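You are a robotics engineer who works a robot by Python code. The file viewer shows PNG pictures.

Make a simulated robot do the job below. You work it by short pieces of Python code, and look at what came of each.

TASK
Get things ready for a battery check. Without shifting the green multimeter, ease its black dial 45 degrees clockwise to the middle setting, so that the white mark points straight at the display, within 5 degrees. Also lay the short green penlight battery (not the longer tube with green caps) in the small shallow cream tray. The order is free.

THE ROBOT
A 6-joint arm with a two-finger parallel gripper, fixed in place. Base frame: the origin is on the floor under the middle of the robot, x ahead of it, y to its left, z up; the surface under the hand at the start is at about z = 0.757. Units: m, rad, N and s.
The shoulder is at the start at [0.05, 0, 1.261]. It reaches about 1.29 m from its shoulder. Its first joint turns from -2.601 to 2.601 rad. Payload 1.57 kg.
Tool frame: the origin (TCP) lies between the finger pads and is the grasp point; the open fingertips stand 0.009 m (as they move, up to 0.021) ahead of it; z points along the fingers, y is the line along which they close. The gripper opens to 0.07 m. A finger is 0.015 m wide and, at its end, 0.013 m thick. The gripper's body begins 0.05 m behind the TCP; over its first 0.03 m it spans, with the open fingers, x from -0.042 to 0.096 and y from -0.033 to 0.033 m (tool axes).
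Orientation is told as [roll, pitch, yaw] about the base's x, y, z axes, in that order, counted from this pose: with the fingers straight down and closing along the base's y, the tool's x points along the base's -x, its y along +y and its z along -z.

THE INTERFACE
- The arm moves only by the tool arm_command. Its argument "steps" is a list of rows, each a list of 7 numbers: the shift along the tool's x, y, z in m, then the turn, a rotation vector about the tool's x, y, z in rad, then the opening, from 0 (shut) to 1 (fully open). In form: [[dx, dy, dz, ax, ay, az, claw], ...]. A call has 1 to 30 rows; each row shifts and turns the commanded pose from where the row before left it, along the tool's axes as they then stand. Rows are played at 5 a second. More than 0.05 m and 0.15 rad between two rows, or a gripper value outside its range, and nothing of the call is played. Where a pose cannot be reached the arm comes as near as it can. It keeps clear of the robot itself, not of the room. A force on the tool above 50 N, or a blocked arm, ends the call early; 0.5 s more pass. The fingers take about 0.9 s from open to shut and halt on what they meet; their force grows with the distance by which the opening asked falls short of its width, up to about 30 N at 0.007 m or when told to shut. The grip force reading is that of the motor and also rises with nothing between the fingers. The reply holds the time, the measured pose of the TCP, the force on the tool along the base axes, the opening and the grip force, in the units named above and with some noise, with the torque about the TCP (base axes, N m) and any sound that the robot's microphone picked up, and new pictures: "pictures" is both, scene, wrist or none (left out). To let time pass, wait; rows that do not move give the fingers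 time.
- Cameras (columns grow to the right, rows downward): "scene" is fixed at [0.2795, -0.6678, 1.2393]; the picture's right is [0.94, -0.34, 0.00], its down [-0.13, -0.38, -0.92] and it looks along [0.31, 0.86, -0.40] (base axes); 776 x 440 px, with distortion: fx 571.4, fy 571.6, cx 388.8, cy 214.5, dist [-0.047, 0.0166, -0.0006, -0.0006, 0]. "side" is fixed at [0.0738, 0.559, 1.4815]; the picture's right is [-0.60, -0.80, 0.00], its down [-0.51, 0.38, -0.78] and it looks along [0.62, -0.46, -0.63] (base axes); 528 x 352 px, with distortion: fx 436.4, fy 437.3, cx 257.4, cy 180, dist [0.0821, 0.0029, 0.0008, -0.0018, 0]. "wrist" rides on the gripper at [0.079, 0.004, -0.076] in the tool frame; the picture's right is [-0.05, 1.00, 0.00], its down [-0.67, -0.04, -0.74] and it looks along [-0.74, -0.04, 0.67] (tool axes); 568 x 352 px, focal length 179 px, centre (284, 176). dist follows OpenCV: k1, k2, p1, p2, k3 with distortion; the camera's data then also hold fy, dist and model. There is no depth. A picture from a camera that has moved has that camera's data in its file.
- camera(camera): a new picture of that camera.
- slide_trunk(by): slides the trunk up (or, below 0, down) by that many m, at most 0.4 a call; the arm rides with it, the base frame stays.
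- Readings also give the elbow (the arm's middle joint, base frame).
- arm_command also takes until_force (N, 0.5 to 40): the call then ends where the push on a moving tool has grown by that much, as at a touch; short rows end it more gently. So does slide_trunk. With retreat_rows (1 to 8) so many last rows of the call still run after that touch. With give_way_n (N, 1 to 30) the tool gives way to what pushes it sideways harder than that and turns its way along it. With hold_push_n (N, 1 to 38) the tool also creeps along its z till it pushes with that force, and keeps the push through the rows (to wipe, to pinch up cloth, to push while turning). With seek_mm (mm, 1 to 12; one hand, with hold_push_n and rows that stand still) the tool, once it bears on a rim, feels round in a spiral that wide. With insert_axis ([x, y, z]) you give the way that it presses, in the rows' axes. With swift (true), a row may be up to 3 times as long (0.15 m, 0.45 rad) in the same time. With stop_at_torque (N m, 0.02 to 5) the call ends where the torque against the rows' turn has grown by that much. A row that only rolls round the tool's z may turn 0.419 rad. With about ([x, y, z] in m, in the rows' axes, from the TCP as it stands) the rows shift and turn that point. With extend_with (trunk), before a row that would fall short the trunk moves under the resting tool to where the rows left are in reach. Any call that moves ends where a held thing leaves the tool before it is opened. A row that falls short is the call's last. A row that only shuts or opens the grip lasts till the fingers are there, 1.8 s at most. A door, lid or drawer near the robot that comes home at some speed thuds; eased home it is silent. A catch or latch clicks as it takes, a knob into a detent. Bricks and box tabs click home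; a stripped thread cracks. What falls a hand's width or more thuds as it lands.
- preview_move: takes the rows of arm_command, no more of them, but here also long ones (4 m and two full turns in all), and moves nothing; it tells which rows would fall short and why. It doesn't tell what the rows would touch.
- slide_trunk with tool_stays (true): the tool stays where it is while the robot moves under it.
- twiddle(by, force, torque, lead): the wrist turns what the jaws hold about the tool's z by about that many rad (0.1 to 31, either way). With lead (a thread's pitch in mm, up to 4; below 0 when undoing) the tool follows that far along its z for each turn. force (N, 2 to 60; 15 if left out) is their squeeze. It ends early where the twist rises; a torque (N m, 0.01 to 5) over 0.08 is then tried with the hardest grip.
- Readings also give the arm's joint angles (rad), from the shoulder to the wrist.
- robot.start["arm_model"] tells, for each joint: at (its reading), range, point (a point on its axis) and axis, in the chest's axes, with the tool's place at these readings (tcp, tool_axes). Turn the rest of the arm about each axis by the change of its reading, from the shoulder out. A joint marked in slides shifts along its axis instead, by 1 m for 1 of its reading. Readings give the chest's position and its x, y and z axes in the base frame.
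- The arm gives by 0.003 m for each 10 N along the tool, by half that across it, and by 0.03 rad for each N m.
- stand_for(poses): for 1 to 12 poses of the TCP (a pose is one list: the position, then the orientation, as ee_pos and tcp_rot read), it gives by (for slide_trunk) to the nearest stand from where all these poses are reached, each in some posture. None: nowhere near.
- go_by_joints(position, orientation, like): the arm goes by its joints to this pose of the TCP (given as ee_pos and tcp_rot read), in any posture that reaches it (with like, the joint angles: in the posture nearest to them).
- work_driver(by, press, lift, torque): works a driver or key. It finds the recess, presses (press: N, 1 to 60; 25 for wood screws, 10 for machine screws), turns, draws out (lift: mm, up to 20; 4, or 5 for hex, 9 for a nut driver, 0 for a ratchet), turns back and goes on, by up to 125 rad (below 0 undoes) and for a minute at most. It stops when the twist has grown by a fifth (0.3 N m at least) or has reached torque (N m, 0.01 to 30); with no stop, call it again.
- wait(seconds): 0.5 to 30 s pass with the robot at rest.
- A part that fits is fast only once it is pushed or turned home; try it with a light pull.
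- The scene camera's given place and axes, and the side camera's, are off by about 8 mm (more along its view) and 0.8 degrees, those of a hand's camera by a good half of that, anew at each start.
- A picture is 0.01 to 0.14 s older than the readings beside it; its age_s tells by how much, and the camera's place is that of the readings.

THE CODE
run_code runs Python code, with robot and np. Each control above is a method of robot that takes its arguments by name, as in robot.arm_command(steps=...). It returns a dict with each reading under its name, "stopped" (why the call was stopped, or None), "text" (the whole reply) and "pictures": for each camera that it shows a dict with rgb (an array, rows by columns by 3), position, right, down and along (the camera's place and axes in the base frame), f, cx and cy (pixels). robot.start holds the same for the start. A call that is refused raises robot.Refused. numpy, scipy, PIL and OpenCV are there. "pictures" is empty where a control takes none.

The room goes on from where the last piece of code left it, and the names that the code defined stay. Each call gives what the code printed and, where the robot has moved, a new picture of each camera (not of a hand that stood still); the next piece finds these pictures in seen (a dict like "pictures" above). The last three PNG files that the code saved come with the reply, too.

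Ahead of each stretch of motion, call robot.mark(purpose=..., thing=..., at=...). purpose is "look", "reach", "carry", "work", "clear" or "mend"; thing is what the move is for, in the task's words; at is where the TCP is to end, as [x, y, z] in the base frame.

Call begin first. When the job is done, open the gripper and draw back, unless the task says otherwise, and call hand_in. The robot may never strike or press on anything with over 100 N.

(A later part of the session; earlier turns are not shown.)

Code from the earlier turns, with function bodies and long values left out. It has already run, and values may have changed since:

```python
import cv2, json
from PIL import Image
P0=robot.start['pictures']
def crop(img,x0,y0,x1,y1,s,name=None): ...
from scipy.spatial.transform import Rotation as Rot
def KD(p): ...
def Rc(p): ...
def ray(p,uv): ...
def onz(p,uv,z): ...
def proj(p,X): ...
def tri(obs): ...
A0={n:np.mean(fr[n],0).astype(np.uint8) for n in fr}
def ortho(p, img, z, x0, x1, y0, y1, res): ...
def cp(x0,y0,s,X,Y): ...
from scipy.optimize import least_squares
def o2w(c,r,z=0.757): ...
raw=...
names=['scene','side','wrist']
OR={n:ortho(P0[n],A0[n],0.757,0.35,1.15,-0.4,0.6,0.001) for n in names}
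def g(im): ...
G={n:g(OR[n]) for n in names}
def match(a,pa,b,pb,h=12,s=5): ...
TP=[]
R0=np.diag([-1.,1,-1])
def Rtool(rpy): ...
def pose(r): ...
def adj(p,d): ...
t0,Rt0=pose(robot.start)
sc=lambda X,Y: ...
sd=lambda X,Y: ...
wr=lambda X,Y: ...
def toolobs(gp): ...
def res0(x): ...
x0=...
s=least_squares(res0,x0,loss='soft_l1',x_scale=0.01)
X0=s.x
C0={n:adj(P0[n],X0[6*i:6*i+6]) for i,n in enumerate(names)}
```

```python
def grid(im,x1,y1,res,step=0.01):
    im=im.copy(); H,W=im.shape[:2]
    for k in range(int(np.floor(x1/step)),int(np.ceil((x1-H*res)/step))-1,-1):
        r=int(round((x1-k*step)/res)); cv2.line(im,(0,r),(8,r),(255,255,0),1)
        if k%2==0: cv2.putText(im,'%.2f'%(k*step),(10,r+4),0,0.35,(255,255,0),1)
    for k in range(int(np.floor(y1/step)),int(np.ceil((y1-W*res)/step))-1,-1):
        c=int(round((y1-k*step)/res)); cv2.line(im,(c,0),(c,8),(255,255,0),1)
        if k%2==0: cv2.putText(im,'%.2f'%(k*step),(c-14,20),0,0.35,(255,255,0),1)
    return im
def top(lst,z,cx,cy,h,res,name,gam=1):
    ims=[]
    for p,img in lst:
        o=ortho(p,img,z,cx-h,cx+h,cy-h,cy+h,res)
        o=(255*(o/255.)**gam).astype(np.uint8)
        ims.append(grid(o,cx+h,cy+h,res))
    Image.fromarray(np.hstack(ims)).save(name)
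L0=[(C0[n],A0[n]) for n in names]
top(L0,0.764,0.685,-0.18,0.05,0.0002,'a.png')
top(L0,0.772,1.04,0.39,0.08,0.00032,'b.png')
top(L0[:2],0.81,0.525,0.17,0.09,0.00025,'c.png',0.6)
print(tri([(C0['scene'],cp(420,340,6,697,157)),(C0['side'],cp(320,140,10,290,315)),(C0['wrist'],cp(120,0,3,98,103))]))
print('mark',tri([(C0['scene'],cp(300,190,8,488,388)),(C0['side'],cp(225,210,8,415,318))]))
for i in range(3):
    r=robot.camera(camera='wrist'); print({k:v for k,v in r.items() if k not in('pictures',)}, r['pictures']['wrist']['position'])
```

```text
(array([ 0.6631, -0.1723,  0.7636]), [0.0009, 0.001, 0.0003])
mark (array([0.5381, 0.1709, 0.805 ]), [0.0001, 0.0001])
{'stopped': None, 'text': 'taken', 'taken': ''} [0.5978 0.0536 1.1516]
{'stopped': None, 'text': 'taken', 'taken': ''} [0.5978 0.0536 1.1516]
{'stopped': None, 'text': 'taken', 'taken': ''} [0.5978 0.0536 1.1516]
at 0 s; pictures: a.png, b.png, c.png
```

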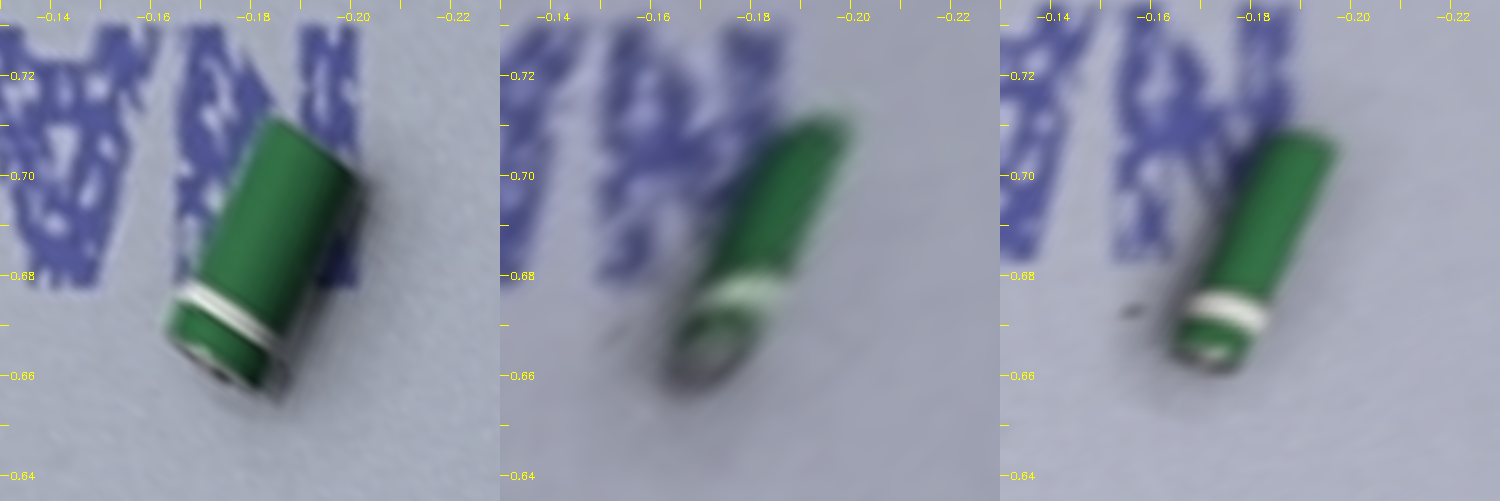

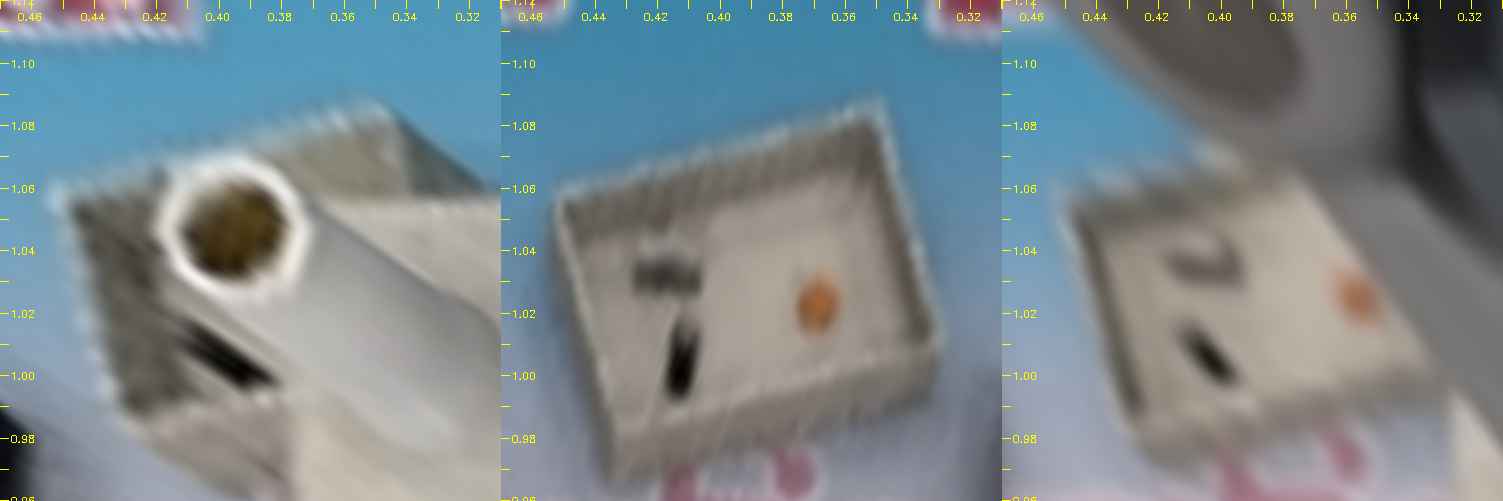

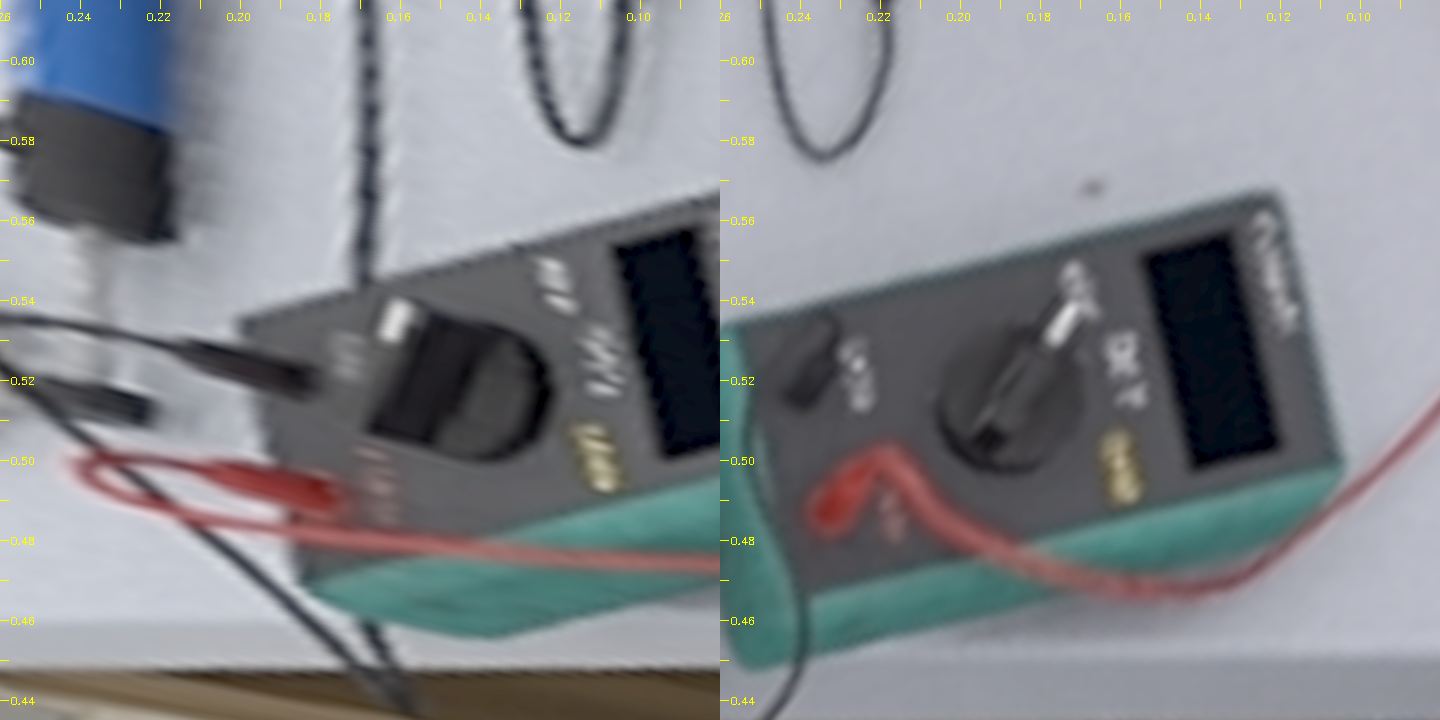

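```python
LOG=[]
cur={'p':np.array([0.6779,0.0493]),'yaw':0.0,'g':1.0}
def rows_to(xy,yaw,g=None,vmax=0.04,wmax=0.12,nmin=2):
    p0=cur['p'];y0=cur['yaw'];g0=cur['g']; g=g0 if g is None else g
    d=np.array(xy)-p0
    n=int(max(nmin,np.ceil(1.45*np.linalg.norm(d)/vmax),np.ceil(1.45*abs(yaw-y0)/wmax)))
    u=np.linspace(0,1,n+1); s=0.15*u+0.85*(3*u**2-2*u**3)
    rows=[]
    for i in range(n):
        R=Rtool([0,0,y0+(yaw-y0)*s[i]]); ds=s[i+1]-s[i]
        rows.append([*(R.T@np.r_[d*ds,0]),0,0,-(yaw-y0)*ds,g0+(g-g0)*s[i+1]])
    return [[float(v) for v in r] for r in rows],g
def show(r): print(r['stopped'],{k:r[k] for k in ('clock','ee_pos','tcp_rot','wrist_force','ft_torque','finger_gap','grip_force','chest position') if k in r})
def go(xy,yaw,g=None,**k):
    kk={a:k.pop(a) for a in ('vmax','wmax','nmin') if a in k}
    rows,g=rows_to(xy,yaw,g,**kk)
    r=robot.arm_command(steps=rows,**k); cur.update(p=np.array(xy,float),yaw=yaw,g=g); show(r); return r
def snap(r,n=4,cams=('wrist','scene','side')):
    S={'r':r}
    for c in cams:
        ps=[robot.camera(camera=c)['pictures'][c] for i in range(n)]
        p=dict(ps[-1]); p['rgb']=np.mean([q['rgb'] for q in ps],0).astype(np.uint8); S[c]=p
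    LOG.append(S); return S
robot.mark(purpose='reach',thing='green penlight battery',at=[0.6845,-0.182,0.78])
r=go([0.6845,-0.182],np.radians(-24),0.55)
S1=snap(r)
r=robot.slide_trunk(by=-0.235); show(r); print(r['text'])
S2=snap(r)
print(S1['wrist']['position'],S2['wrist']['position'])
```

```text
None {'clock': 1.6, 'ee_pos': [0.681, -0.0947, 1.0757], 'tcp_rot': [0.006, 0.004, -0.26], 'wrist_force': [0.0, 0.2, 0.3], 'ft_torque': [-0.01, -0.02, -0.01], 'finger_gap': 0.0462, 'grip_force': 0.1, 'chest position': [-0.0001, 0.0006, 1.2621]}
None {'clock': 4.7, 'ee_pos': [0.6819, -0.0953, 0.8399], 'tcp_rot': [0.004, 0.004, -0.26], 'wrist_force': [0.1, -0.2, 1.0], 'ft_torque': [0.0, -0.01, -0.01], 'finger_gap': 0.0462, 'grip_force': 0.0, 'chest position': [-0.0004, -0.0007, 1.0255]}
clock: 4.7
ee_pos: [0.6819, -0.0953, 0.8399]
tcp_rot: [0.004, 0.004, -0.26]
wrist_force: [0.1, -0.2, 1.0]
ft_torque: [0.0, -0.01, -0.01]
finger_gap: 0.0462
grip_force: 0.0
joint angles: [0.15, 0.0, 0.093, 0.068, 0.003, -1.574, 0.112]
elbow: [0.5835, -0.0764, 1.0279]
trunk travel left (down, up): [-0.521, 0.449]
chest position: [-0.0004, -0.0007, 1.0255]
chest axes: [[1.0, 0.0, 0.0], [0.0, 1.0, 0.0], [0.0, 0.0, 1.0]]
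[ 0.6078 -0.0708  1.1514] [ 0.6063 -0.0718  0.9155]
at 5 s; pictures: scene, wrist, side
```

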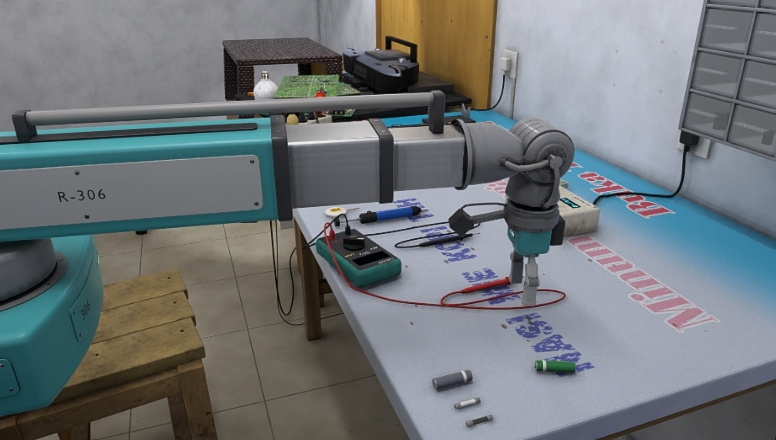

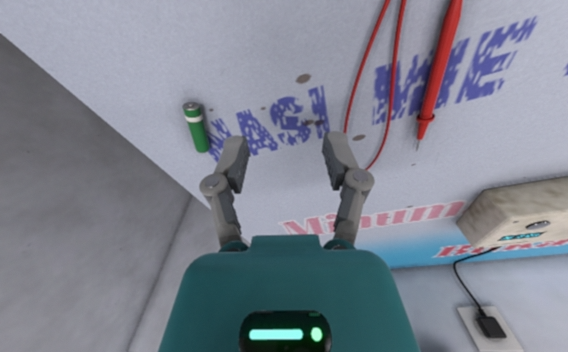

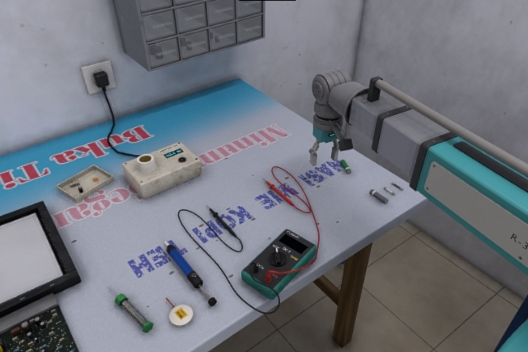

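```python
print(S1['r']['text'])
print(S1['r'].keys())
cur.update(p=np.array([0.6819,-0.0953]),yaw=-0.26,g=0.66)
rows,_=rows_to([0.6845,-0.182],np.radians(-24),0.55)
print(np.array(rows))
print(robot.preview_move(steps=rows)['text'])
```

```text
clock: 1.6
ee_pos: [0.681, -0.0947, 1.0757]
tcp_rot: [0.006, 0.004, -0.26]
wrist_force: [0.0, 0.2, 0.3]
ft_torque: [-0.01, -0.02, -0.01]
finger_gap: 0.0462
grip_force: 0.1
joint angles: [0.152, 0.0, 0.093, 0.068, 0.005, -1.574, 0.112]
elbow: [0.5857, -0.0824, 1.2645]
out of reach, approached as far as the arm can: row 6 (row 6: the arm can't take that pose from this posture; short by 0.025 m and 0.035 rad)
joints allow a turn about the tool's z of: [2.793, -2.967]
trunk travel left (down, up): [-0.756, 0.214]
chest position: [-0.0001, 0.0006, 1.2621]
chest axes: [[1.0, 0.0, -0.0001], [0.0, 1.0, -0.0001], [0.0001, 0.0001, 1.0]]
dict_keys(['stopped', 'text', 'clock', 'ee_pos', 'tcp_rot', 'wrist_force', 'ft_torque', 'finger_gap', 'grip_force', 'joint angles', 'elbow', 'out of reach, approached as far as the arm can', "joints allow a turn about the tool's z of", 'trunk travel left (down, up)', 'chest position', 'chest axes', 'pictures'])
[[-0.0042 -0.0142  0.      0.      0.      0.0271  0.6413]
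 [-0.0089 -0.0272  0.      0.      0.      0.0524  0.605 ]
 [-0.0103 -0.0267  0.      0.      0.      0.0524  0.5687]
 [-0.006  -0.0135  0.      0.      0.      0.0271  0.55  ]]
every row is in reach
at 5 s; pictures: scene, wrist, side
```

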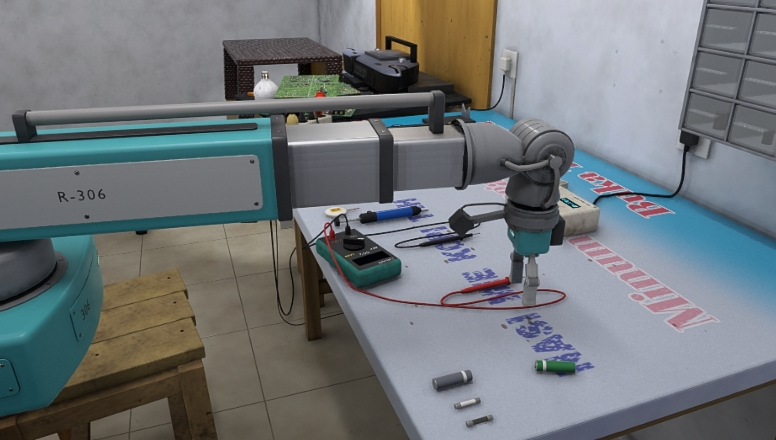

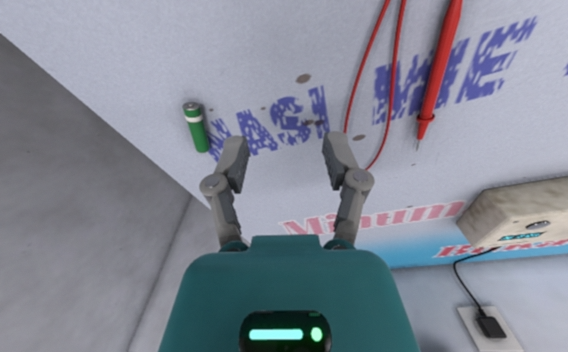

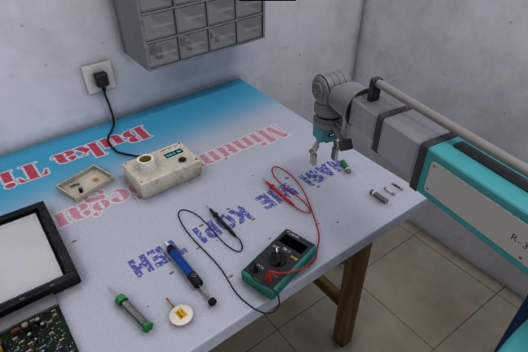

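```python
S0={'r':robot.start,**{n:dict(P0[n],rgb=A0[n]) for n in names}}
for S in (S0,S1,S2):
    t,R=pose(S['r']); print((np.array(S['wrist']['position'])-t)@R, Rot.from_matrix(R.T@Rc(S['wrist'])).as_rotvec())
dW=X0[12:18]; ZT=X0[18]
ref=ortho(C0['scene'],A0['scene'],ZT,0.35,1.15,-0.4,0.6,0.001)
for S,f in ((S1,'a'),(S2,'b')):
    o=ortho(adj(S['wrist'],dW),S['wrist']['rgb'],ZT,0.35,1.15,-0.4,0.6,0.001)
    Image.fromarray((o*.5+ref*.5).astype(np.uint8)).save(f+'.png')
top([(adj(S['wrist'],dW),S['wrist']['rgb']) for S in (S0,S1,S2)],0.764,0.685,-0.18,0.05,0.0002,'c.png')
```

```text
[ 0.0802  0.0044 -0.0776] [-0.6429 -0.6813  1.5184]
[ 0.0772  0.0047 -0.0754] [-0.6434 -0.6793  1.5215]
[ 0.0794  0.0036 -0.0753] [-0.6446 -0.6798  1.5204]
at 5 s; pictures: a.png, b.png, c.png
```

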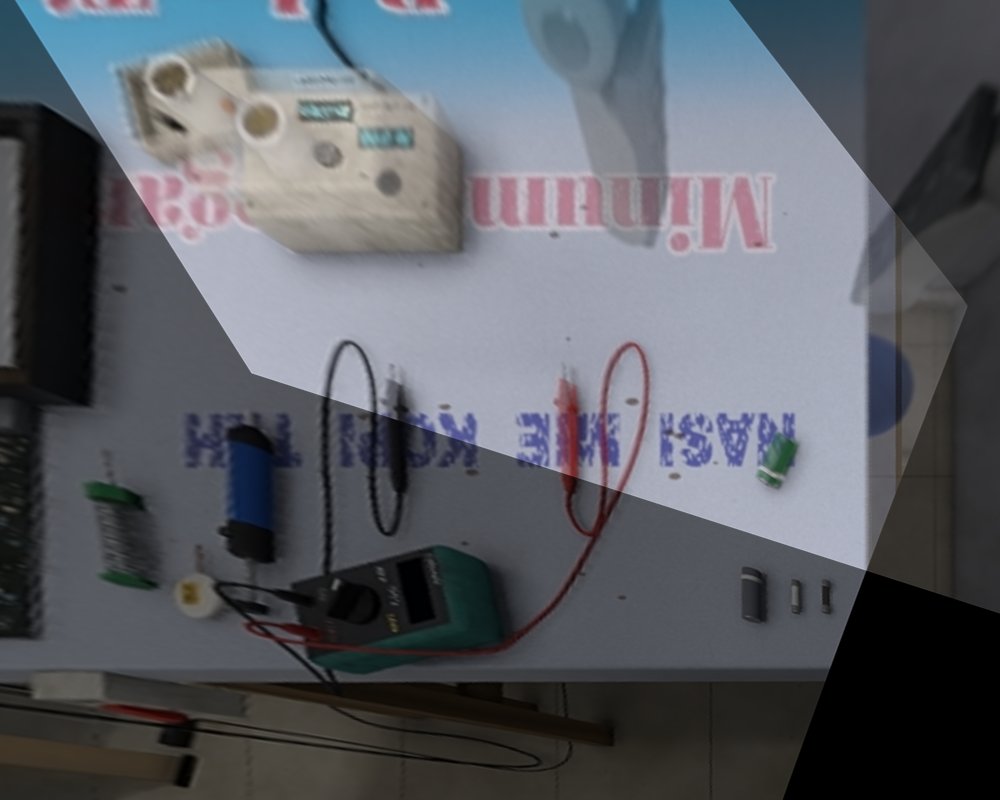

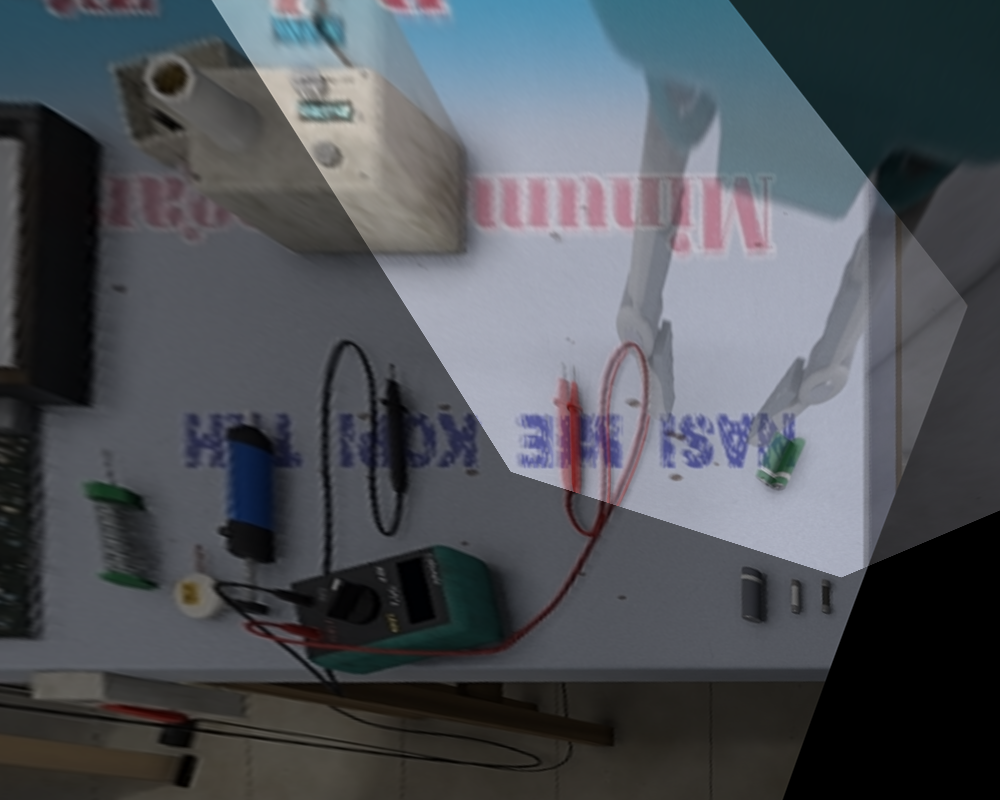

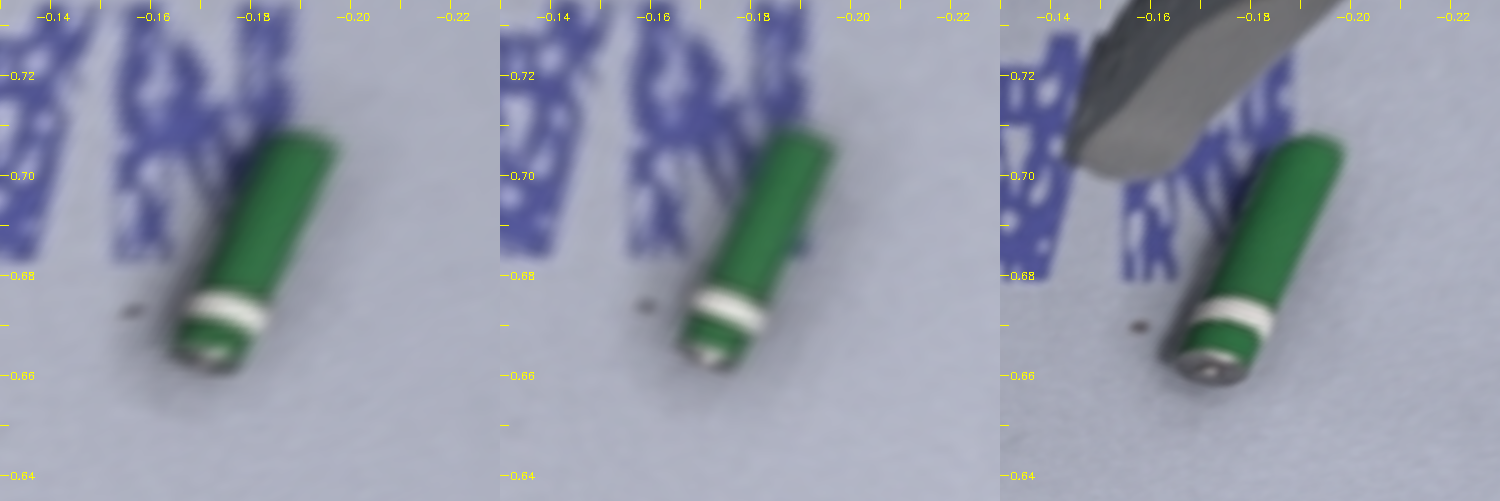

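```python
L=[(C0['side'],A0['side'])]+[(adj(S['wrist'],dW),S['wrist']['rgb']) for S in (S0,S1)]
top(L,0.761,1.04,0.39,0.08,0.00032,'a.png')
top(L,0.772,1.04,0.39,0.08,0.00032,'b.png')
Image.fromarray(np.hstack([crop(A0['side'],50,155,125,210,12),crop(A0['scene'],500,160,575,215,12)])).save('c.png')
# cabinet, lamp holder
print('cab',tri([(C0['scene'],(678,128)),(C0['side'],(150,68))]), tri([(C0['scene'],(678,128)),(C0['side'],(126,56))]))
print('lamp',tri([(C0['scene'],(541.5,177.5)),(C0['side'],(145,158.5))]))
```

```text
cab (array([1.1452, 0.1246, 0.9538]), [0.0032, 0.0032]) (array([1.1965, 0.1631, 0.9577]), [0.023, 0.023])
lamp (array([0.9487, 0.2582, 0.8307]), [0.0001, 0.0001])
at 5 s; pictures: a.png, b.png, c.png
```

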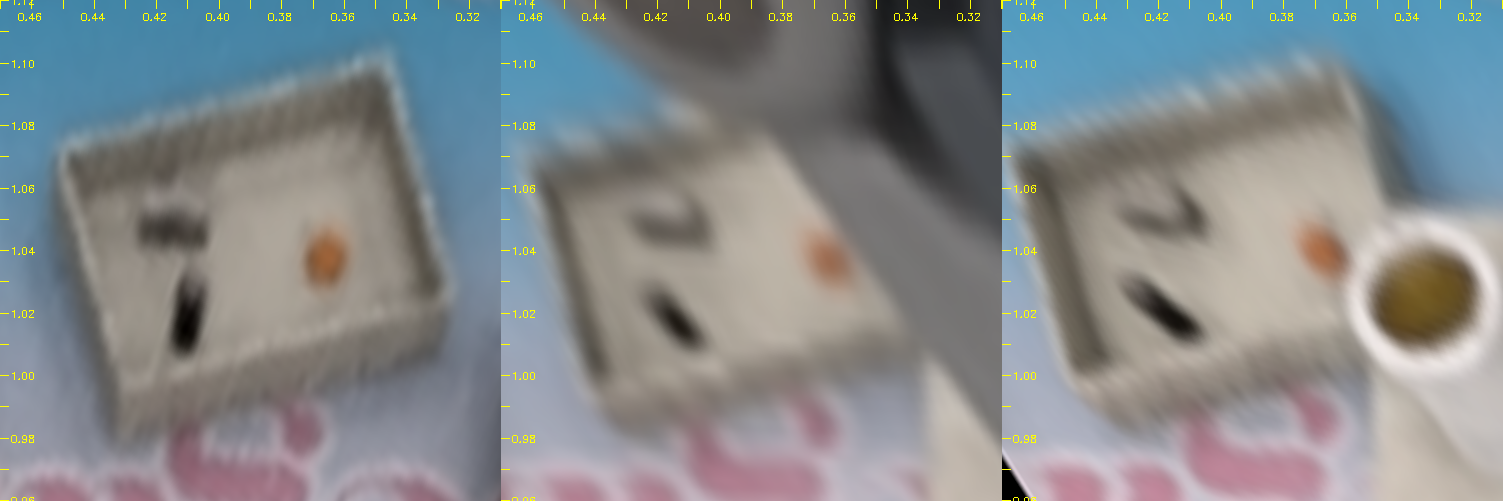

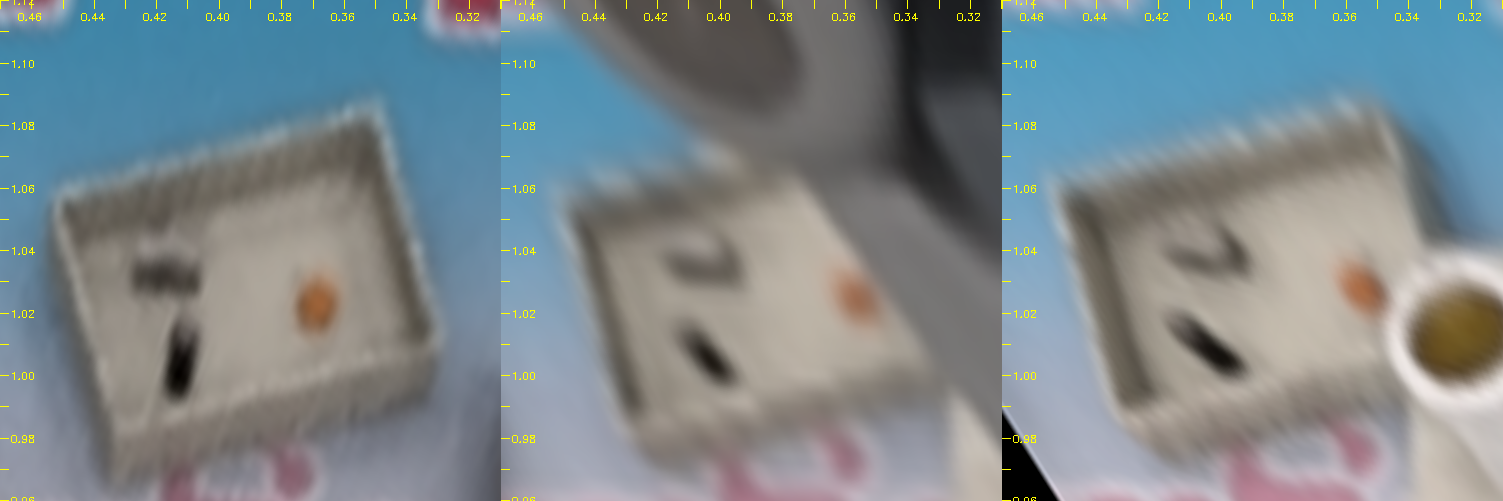

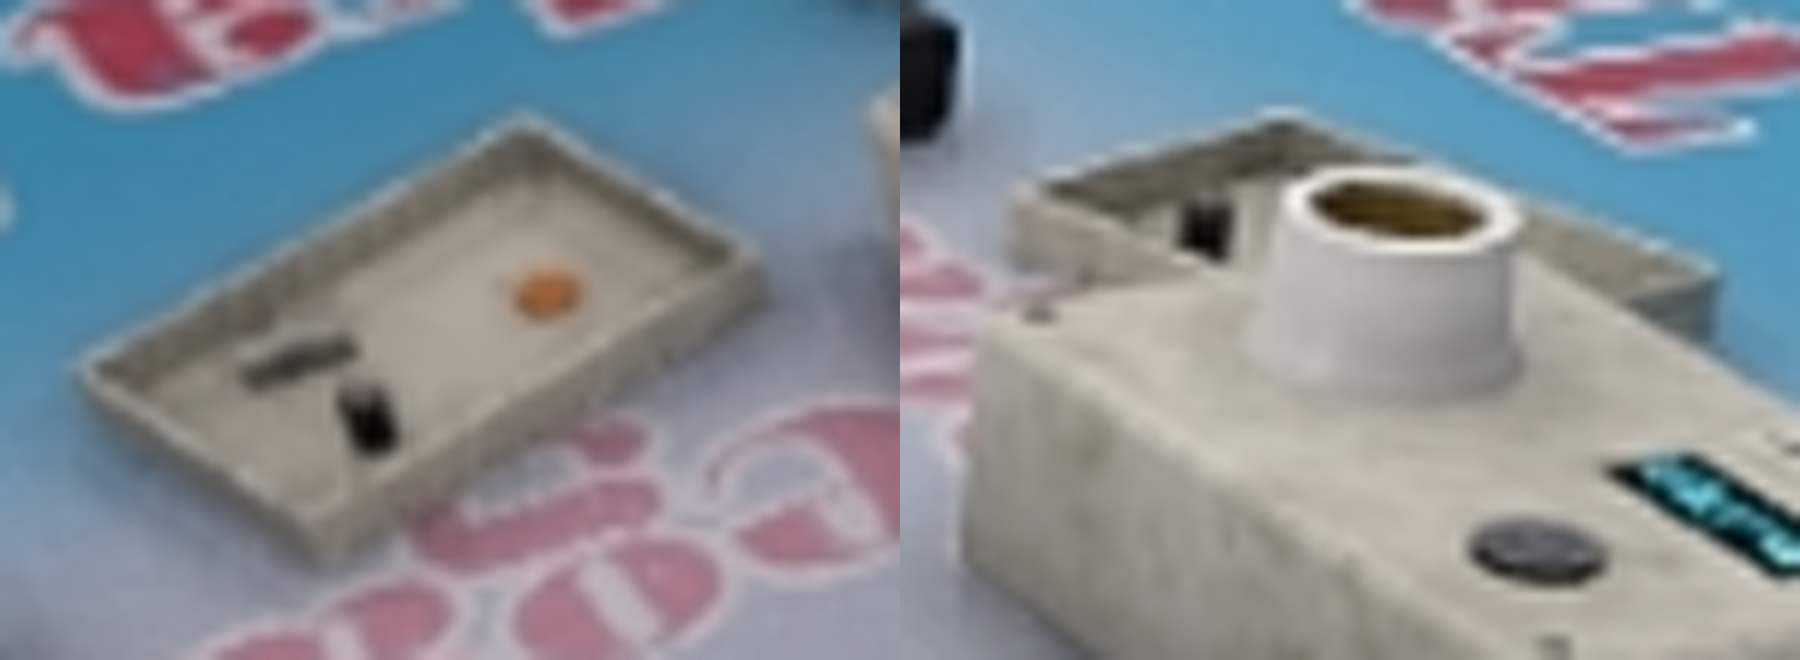

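```python
MP=np.array([0.079,0.0042,-0.076]); MR=Rot.from_rotvec([-0.6436,-0.6801,1.5201]).as_matrix()
def tool_from_cam(p):
    R=Rc(p)@MR.T; U,_,V=np.linalg.svd(R); R=U@V
    return np.array(p['position'])-R@MP,R
def rpy(R): return Rot.from_matrix(R@R0.T).as_euler('xyz')
def here():
    p=robot.camera(camera='wrist')['pictures']['wrist']; return tool_from_cam(p)
def plan(p0,Ra,xy,yaw,g0,g,dz=0,vmax=0.04,wmax=0.12,nmin=2,level=True):
    d=np.r_[np.array(xy)-p0[:2],dz]
    Rb=Rtool([0,0,yaw]) if level else Rot.from_rotvec([0,0,yaw-rpy(Ra)[2]]).as_matrix()@Ra
    w=Rot.from_matrix(Ra.T@Rb).as_rotvec()
    n=int(max(nmin,np.ceil(1.45*np.linalg.norm(d)/vmax),np.ceil(1.45*np.linalg.norm(w)/wmax)))
    u=np.linspace(0,1,n+1); s=0.15*u+0.85*(3*u**2-2*u**3); rows=[]
    for i in range(n):
        R=Ra@Rot.from_rotvec(w*s[i]).as_matrix(); ds=s[i+1]-s[i]
        rows.append([float(v) for v in [*(R.T@(d*ds)),*(w*ds),g0+(g-g0)*s[i+1]]])
    return rows
def go(xy,yaw,g=None,dry=False,**k):
    kk={a:k.pop(a) for a in ('vmax','wmax','nmin','level') if a in k}
    p0,Ra=here(); g0=cur['g']; g=g0 if g is None else g
    for dz in (0,0.0005,-0.0005,0.001,-0.001,0.002,-0.002):
        rows=plan(p0,Ra,xy,yaw,g0,g,dz,**kk); tx=robot.preview_move(steps=rows)['text']
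        if 'every row is in reach' in tx: break
        print(dz,tx)
    else: raise RuntimeError('no reach')
    if dry: return rows
    r=robot.arm_command(steps=rows,**k); cur['g']=g; show(r)
    if 'out of reach' in r['text']: print(r['text']); raise RuntimeError('fell short')
    p,R=here(); print('tool',p,rpy(R)); return r
for S in (S0,S1,S2):
    p,R=tool_from_cam(S['wrist']); print(p,rpy(R))
robot.mark(purpose='reach',thing='green penlight battery',at=[0.684,-0.182,0.78])
r=go([0.684,-0.182],np.radians(-24),0.5)
S3=snap(r)
top([(adj(S['wrist'],dW),S['wrist']['rgb']) for S in (S2,S3)],0.7637,0.685,-0.18,0.05,0.0002,'c.png')
```

```text
[0.6768 0.0494 1.0756] [-0.0017  0.0006  0.0019]
[ 0.6828 -0.0946  1.075 ] [ 0.0069  0.0048 -0.261 ]
[ 0.6814 -0.0957  0.8392] [ 0.0049  0.0036 -0.2601]
None {'clock': 6.4, 'ee_pos': [0.6831, -0.1824, 0.8406], 'tcp_rot': [-0.003, -0.001, -0.422], 'wrist_force': [-0.7, -0.3, -0.4], 'ft_torque': [0.0, 0.0, -0.01], 'finger_gap': 0.0346, 'grip_force': 0.1, 'chest position': [-0.0004, -0.0007, 1.0256]}
tool [ 0.6837 -0.1815  0.8396] [-0.0046 -0.0014 -0.4201]
at 6 s; pictures: scene, wrist, side, c.png
```

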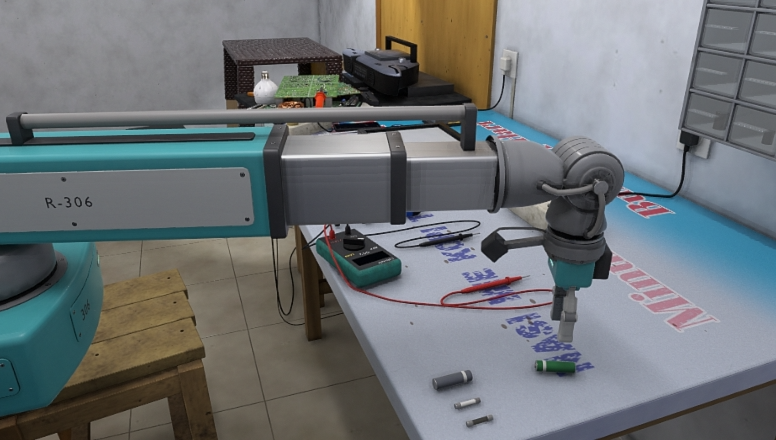

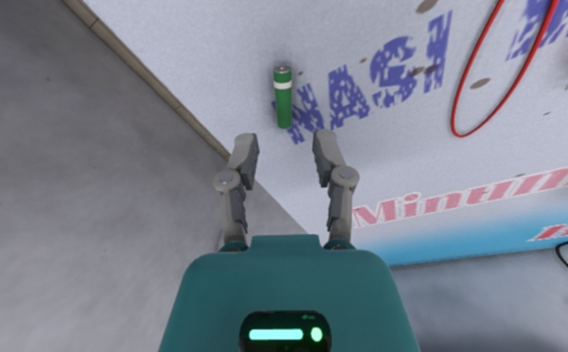

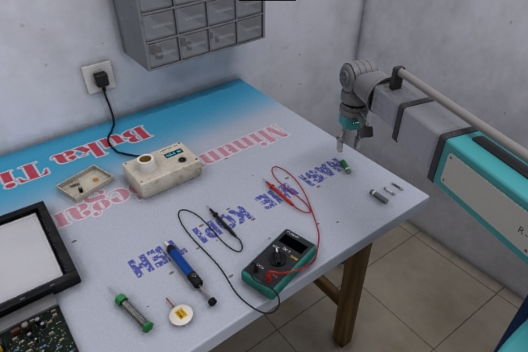

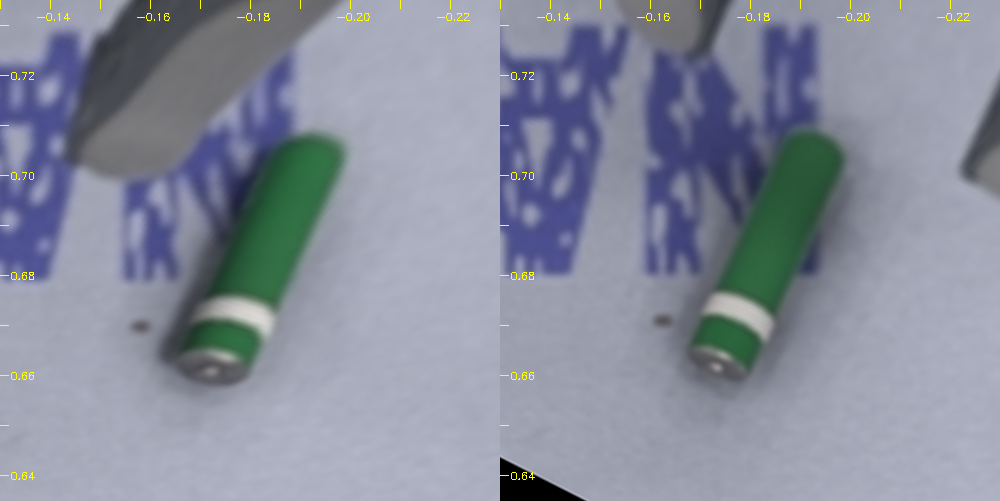

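```python
def fingermask(p):
    m=np.full(p['rgb'].shape,255,np.uint8)
    cv2.fillPoly(m,[np.array([[195,126],[375,122],[420,200],[440,352],[140,352],[160,200]])],(0,0,0))
    return m
views=[('scene',dict(P0['scene'],rgb=A0['scene'])),('side',dict(P0['side'],rgb=A0['side']))]+[('wrist',S['wrist']) for S in (S0,S1,S2,S3)]
DD={n:X0[6*i:6*i+6].copy() for i,n in enumerate(names)}
# flat table marks (ortho px)
FP=[(120,288),(554,235),(568,339),(632,401),(445,407),(472,472),(674,477),(622,597),(680,244),(203,440),(532,440),(700,425),(700,455),(672,430),(725,425),(725,455),(750,425),(748,455),(610,425),(545,420),(460,425),(460,455),(430,440),(585,200),(530,200),(490,200),(630,200),(715,200),(755,200),(740,235),(160,200),(220,215),(290,425),(760,480)]
def gather(views,DD,ZT):
    Gs=[];Ms=[];Cs=[]
    for n,p in views:
        c=adj(p,DD[n]);Cs.append(c)
        Gs.append(g(ortho(c,p['rgb'],ZT,0.35,1.15,-0.4,0.6,0.001)))
        m=fingermask(p) if n=='wrist' else np.full(p['rgb'].shape,255,np.uint8)
        Ms.append(ortho(c,m,ZT,0.35,1.15,-0.4,0.6,0.001)[...,0]>250)
    out=[]
    for q in FP:
        h=10; ok=[i for i in range(len(views)) if Ms[i][q[1]-h-3:q[1]+h+4,q[0]-h-3:q[0]+h+4].all()]
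        if len(ok)<2: continue
        r=ok[0]; o={r:proj(Cs[r],o2w(*q,ZT))[0]}
        for i in ok[1:]:
            pq,mx=match(Gs[r],q,Gs[i],q,h,5)
            if mx>0.85 and np.abs(np.array(pq)-q).max()<4.6: o[i]=proj(Cs[i],o2w(*pq,ZT))[0]
        if len(o)>1: out.append((o2w(*q,ZT)[:2],o))
    return out
def BA(views,DD,ZT,gp0):
    ob=gather(views,DD,ZT); nv=len(views); t0,Rt0=tool_from_cam(S0['wrist'])
    def res(x):
        d={n:x[6*i:6*i+6] for i,n in enumerate(names)}; zt=x[18]; gp=x[19:26]
        e=x[26:26+6*nv].reshape(nv,6); pts=x[26+6*nv:].reshape(-1,2); r=[]
        C=[adj(adj(p,d[n]),e[i]) for i,(n,p) in enumerate(views)]
        for n in names:
            k=0.6 if n=='wrist' else 1
            r+=list(d[n][:3]/(np.array([.005,.005,.012])*k))+list(d[n][3:]/(0.01*k))
        for i,(n,p) in enumerate(views): r+=list(e[i]/(np.array([.0004]*3+[.001]*3) if n=='wrist' else 1e-5))
        r+=[(zt-0.757)/0.003,(gp[5]-0.009)/0.0005,(gp[6]-0.0075)/0.0004]
        for i in range(nv):
            idx=[k for k,(q,o) in enumerate(ob) if i in o]
            if idx: r+=list(((proj(C[i],np.c_[pts[idx],np.full(len(idx),zt)])-np.array([ob[k][1][i] for k in idx]))/0.3).ravel())
        Cn={'scene':C[0],'side':C[1],'wrist':adj(views[2][1],d['wrist'])}
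        for n,X,uv in toolobs(gp): r+=list((proj(Cn[n],t0+Rt0@np.array(X))[0]-uv)/0.6)
        return np.array(r)
    x0=np.r_[DD['scene'],DD['side'],DD['wrist'],ZT,gp0,np.zeros(6*nv),np.ravel([q for q,o in ob])]
    s=least_squares(res,x0,loss='soft_l1',x_scale=0.01,max_nfev=30); x=s.x
    sd_=np.sqrt(np.diag(np.linalg.inv(s.jac.T@s.jac)))
    print(len(ob),[sum(i in o for q,o in ob) for i in range(nv)],s.cost,len(s.fun));print(x[:18].reshape(3,6),x[18:26],sd_[12:19])
    return {n:x[6*i:6*i+6].copy() for i,n in enumerate(names)},x[18],x[19:26]
DD,ZT,GP=BA(views,DD,ZT,X0[19:26])
W=lambda S: adj(S['wrist'],DD['wrist'])
top([(W(S),S['wrist']['rgb']) for S in (S2,S3)],ZT+0.007,0.685,-0.18,0.05,0.0002,'c.png')
crop(S3['wrist']['rgb'],205,50,365,210,6,'a.png')
```

```text
33 [33, 32, 23, 16, 1, 8] 31.000215134413708 317
[[ 0.0031  0.001   0.0109 -0.0084  0.0046  0.0014]
 [-0.0005  0.0032  0.0039 -0.0022 -0.0028  0.0074]
 [-0.0017  0.0034  0.01    0.0011  0.0098  0.0002]] [ 0.7547  0.0075  0.0459 -0.0264  0.0207 -0.0715  0.0089  0.0073] [0.0002 0.0005 0.0007 0.0018 0.0018 0.0017 0.0011]
at 6 s; pictures: c.png, a.png
```

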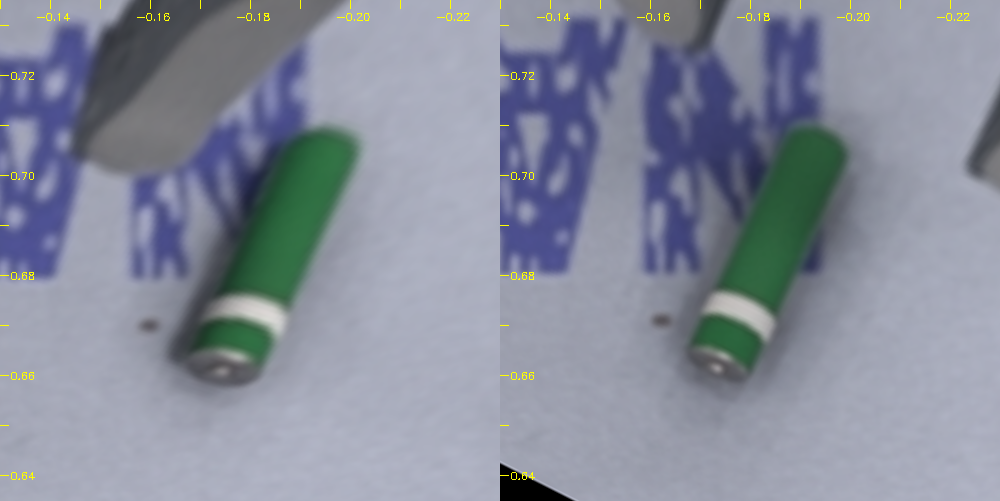

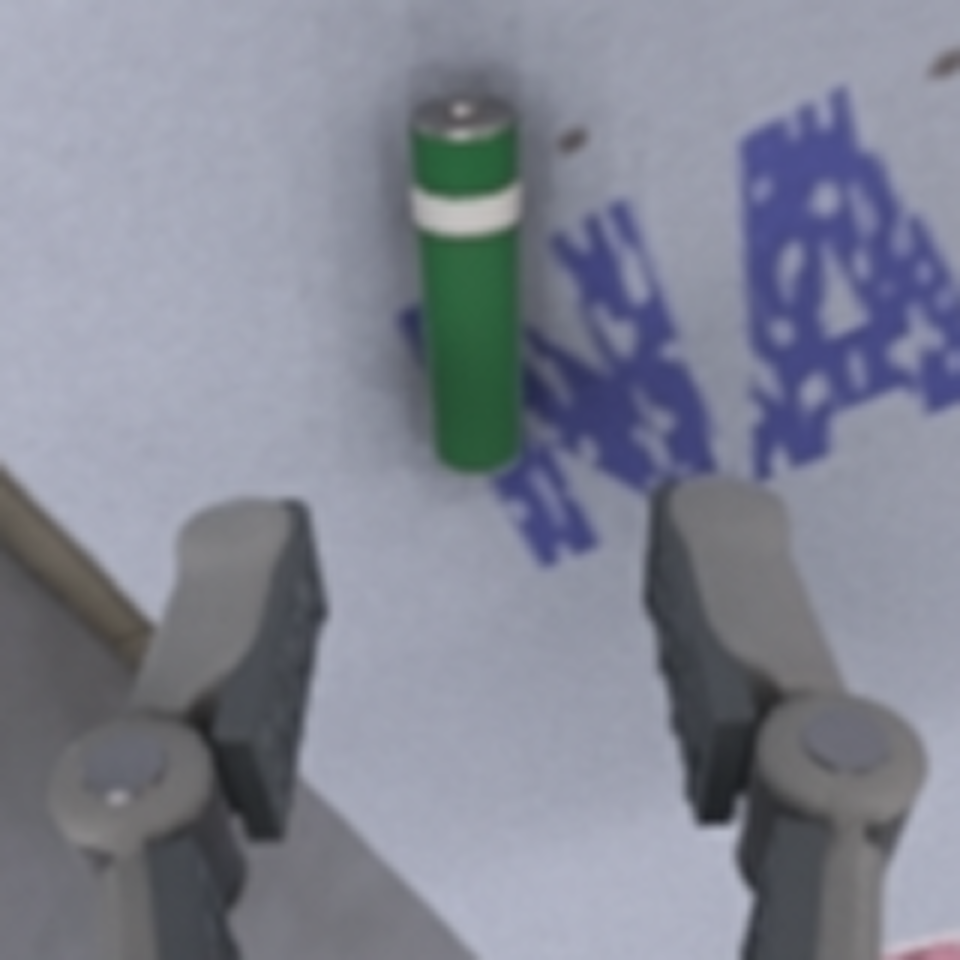

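```python
r=robot.slide_trunk(by=-0.0595); show(r)
S4=snap(r); print(tool_from_cam(S4['wrist'])[0])
crop(S4['wrist']['rgb'],205,70,365,230,6,'a.png')
crop(S4['scene']['rgb'],510,310,600,390,10,'b.png')
top([(adj(S['wrist'],d),S['wrist']['rgb']) for S,d in ((S3,dW),(S4,dW))],0.7565,0.685,-0.18,0.05,0.0002,'c.png')
```

```text
None {'clock': 7.7, 'ee_pos': [0.6844, -0.1818, 0.7802], 'tcp_rot': [-0.003, -0.001, -0.422], 'wrist_force': [-0.5, 0.4, 0.3], 'ft_torque': [-0.03, 0.01, 0.0], 'finger_gap': 0.0346, 'grip_force': 0.1, 'chest position': [0.0, 0.0002, 0.9672]}
[ 0.6842 -0.1817  0.7825]
at 8 s; pictures: scene, wrist, side, a.png, b.png, c.png
```

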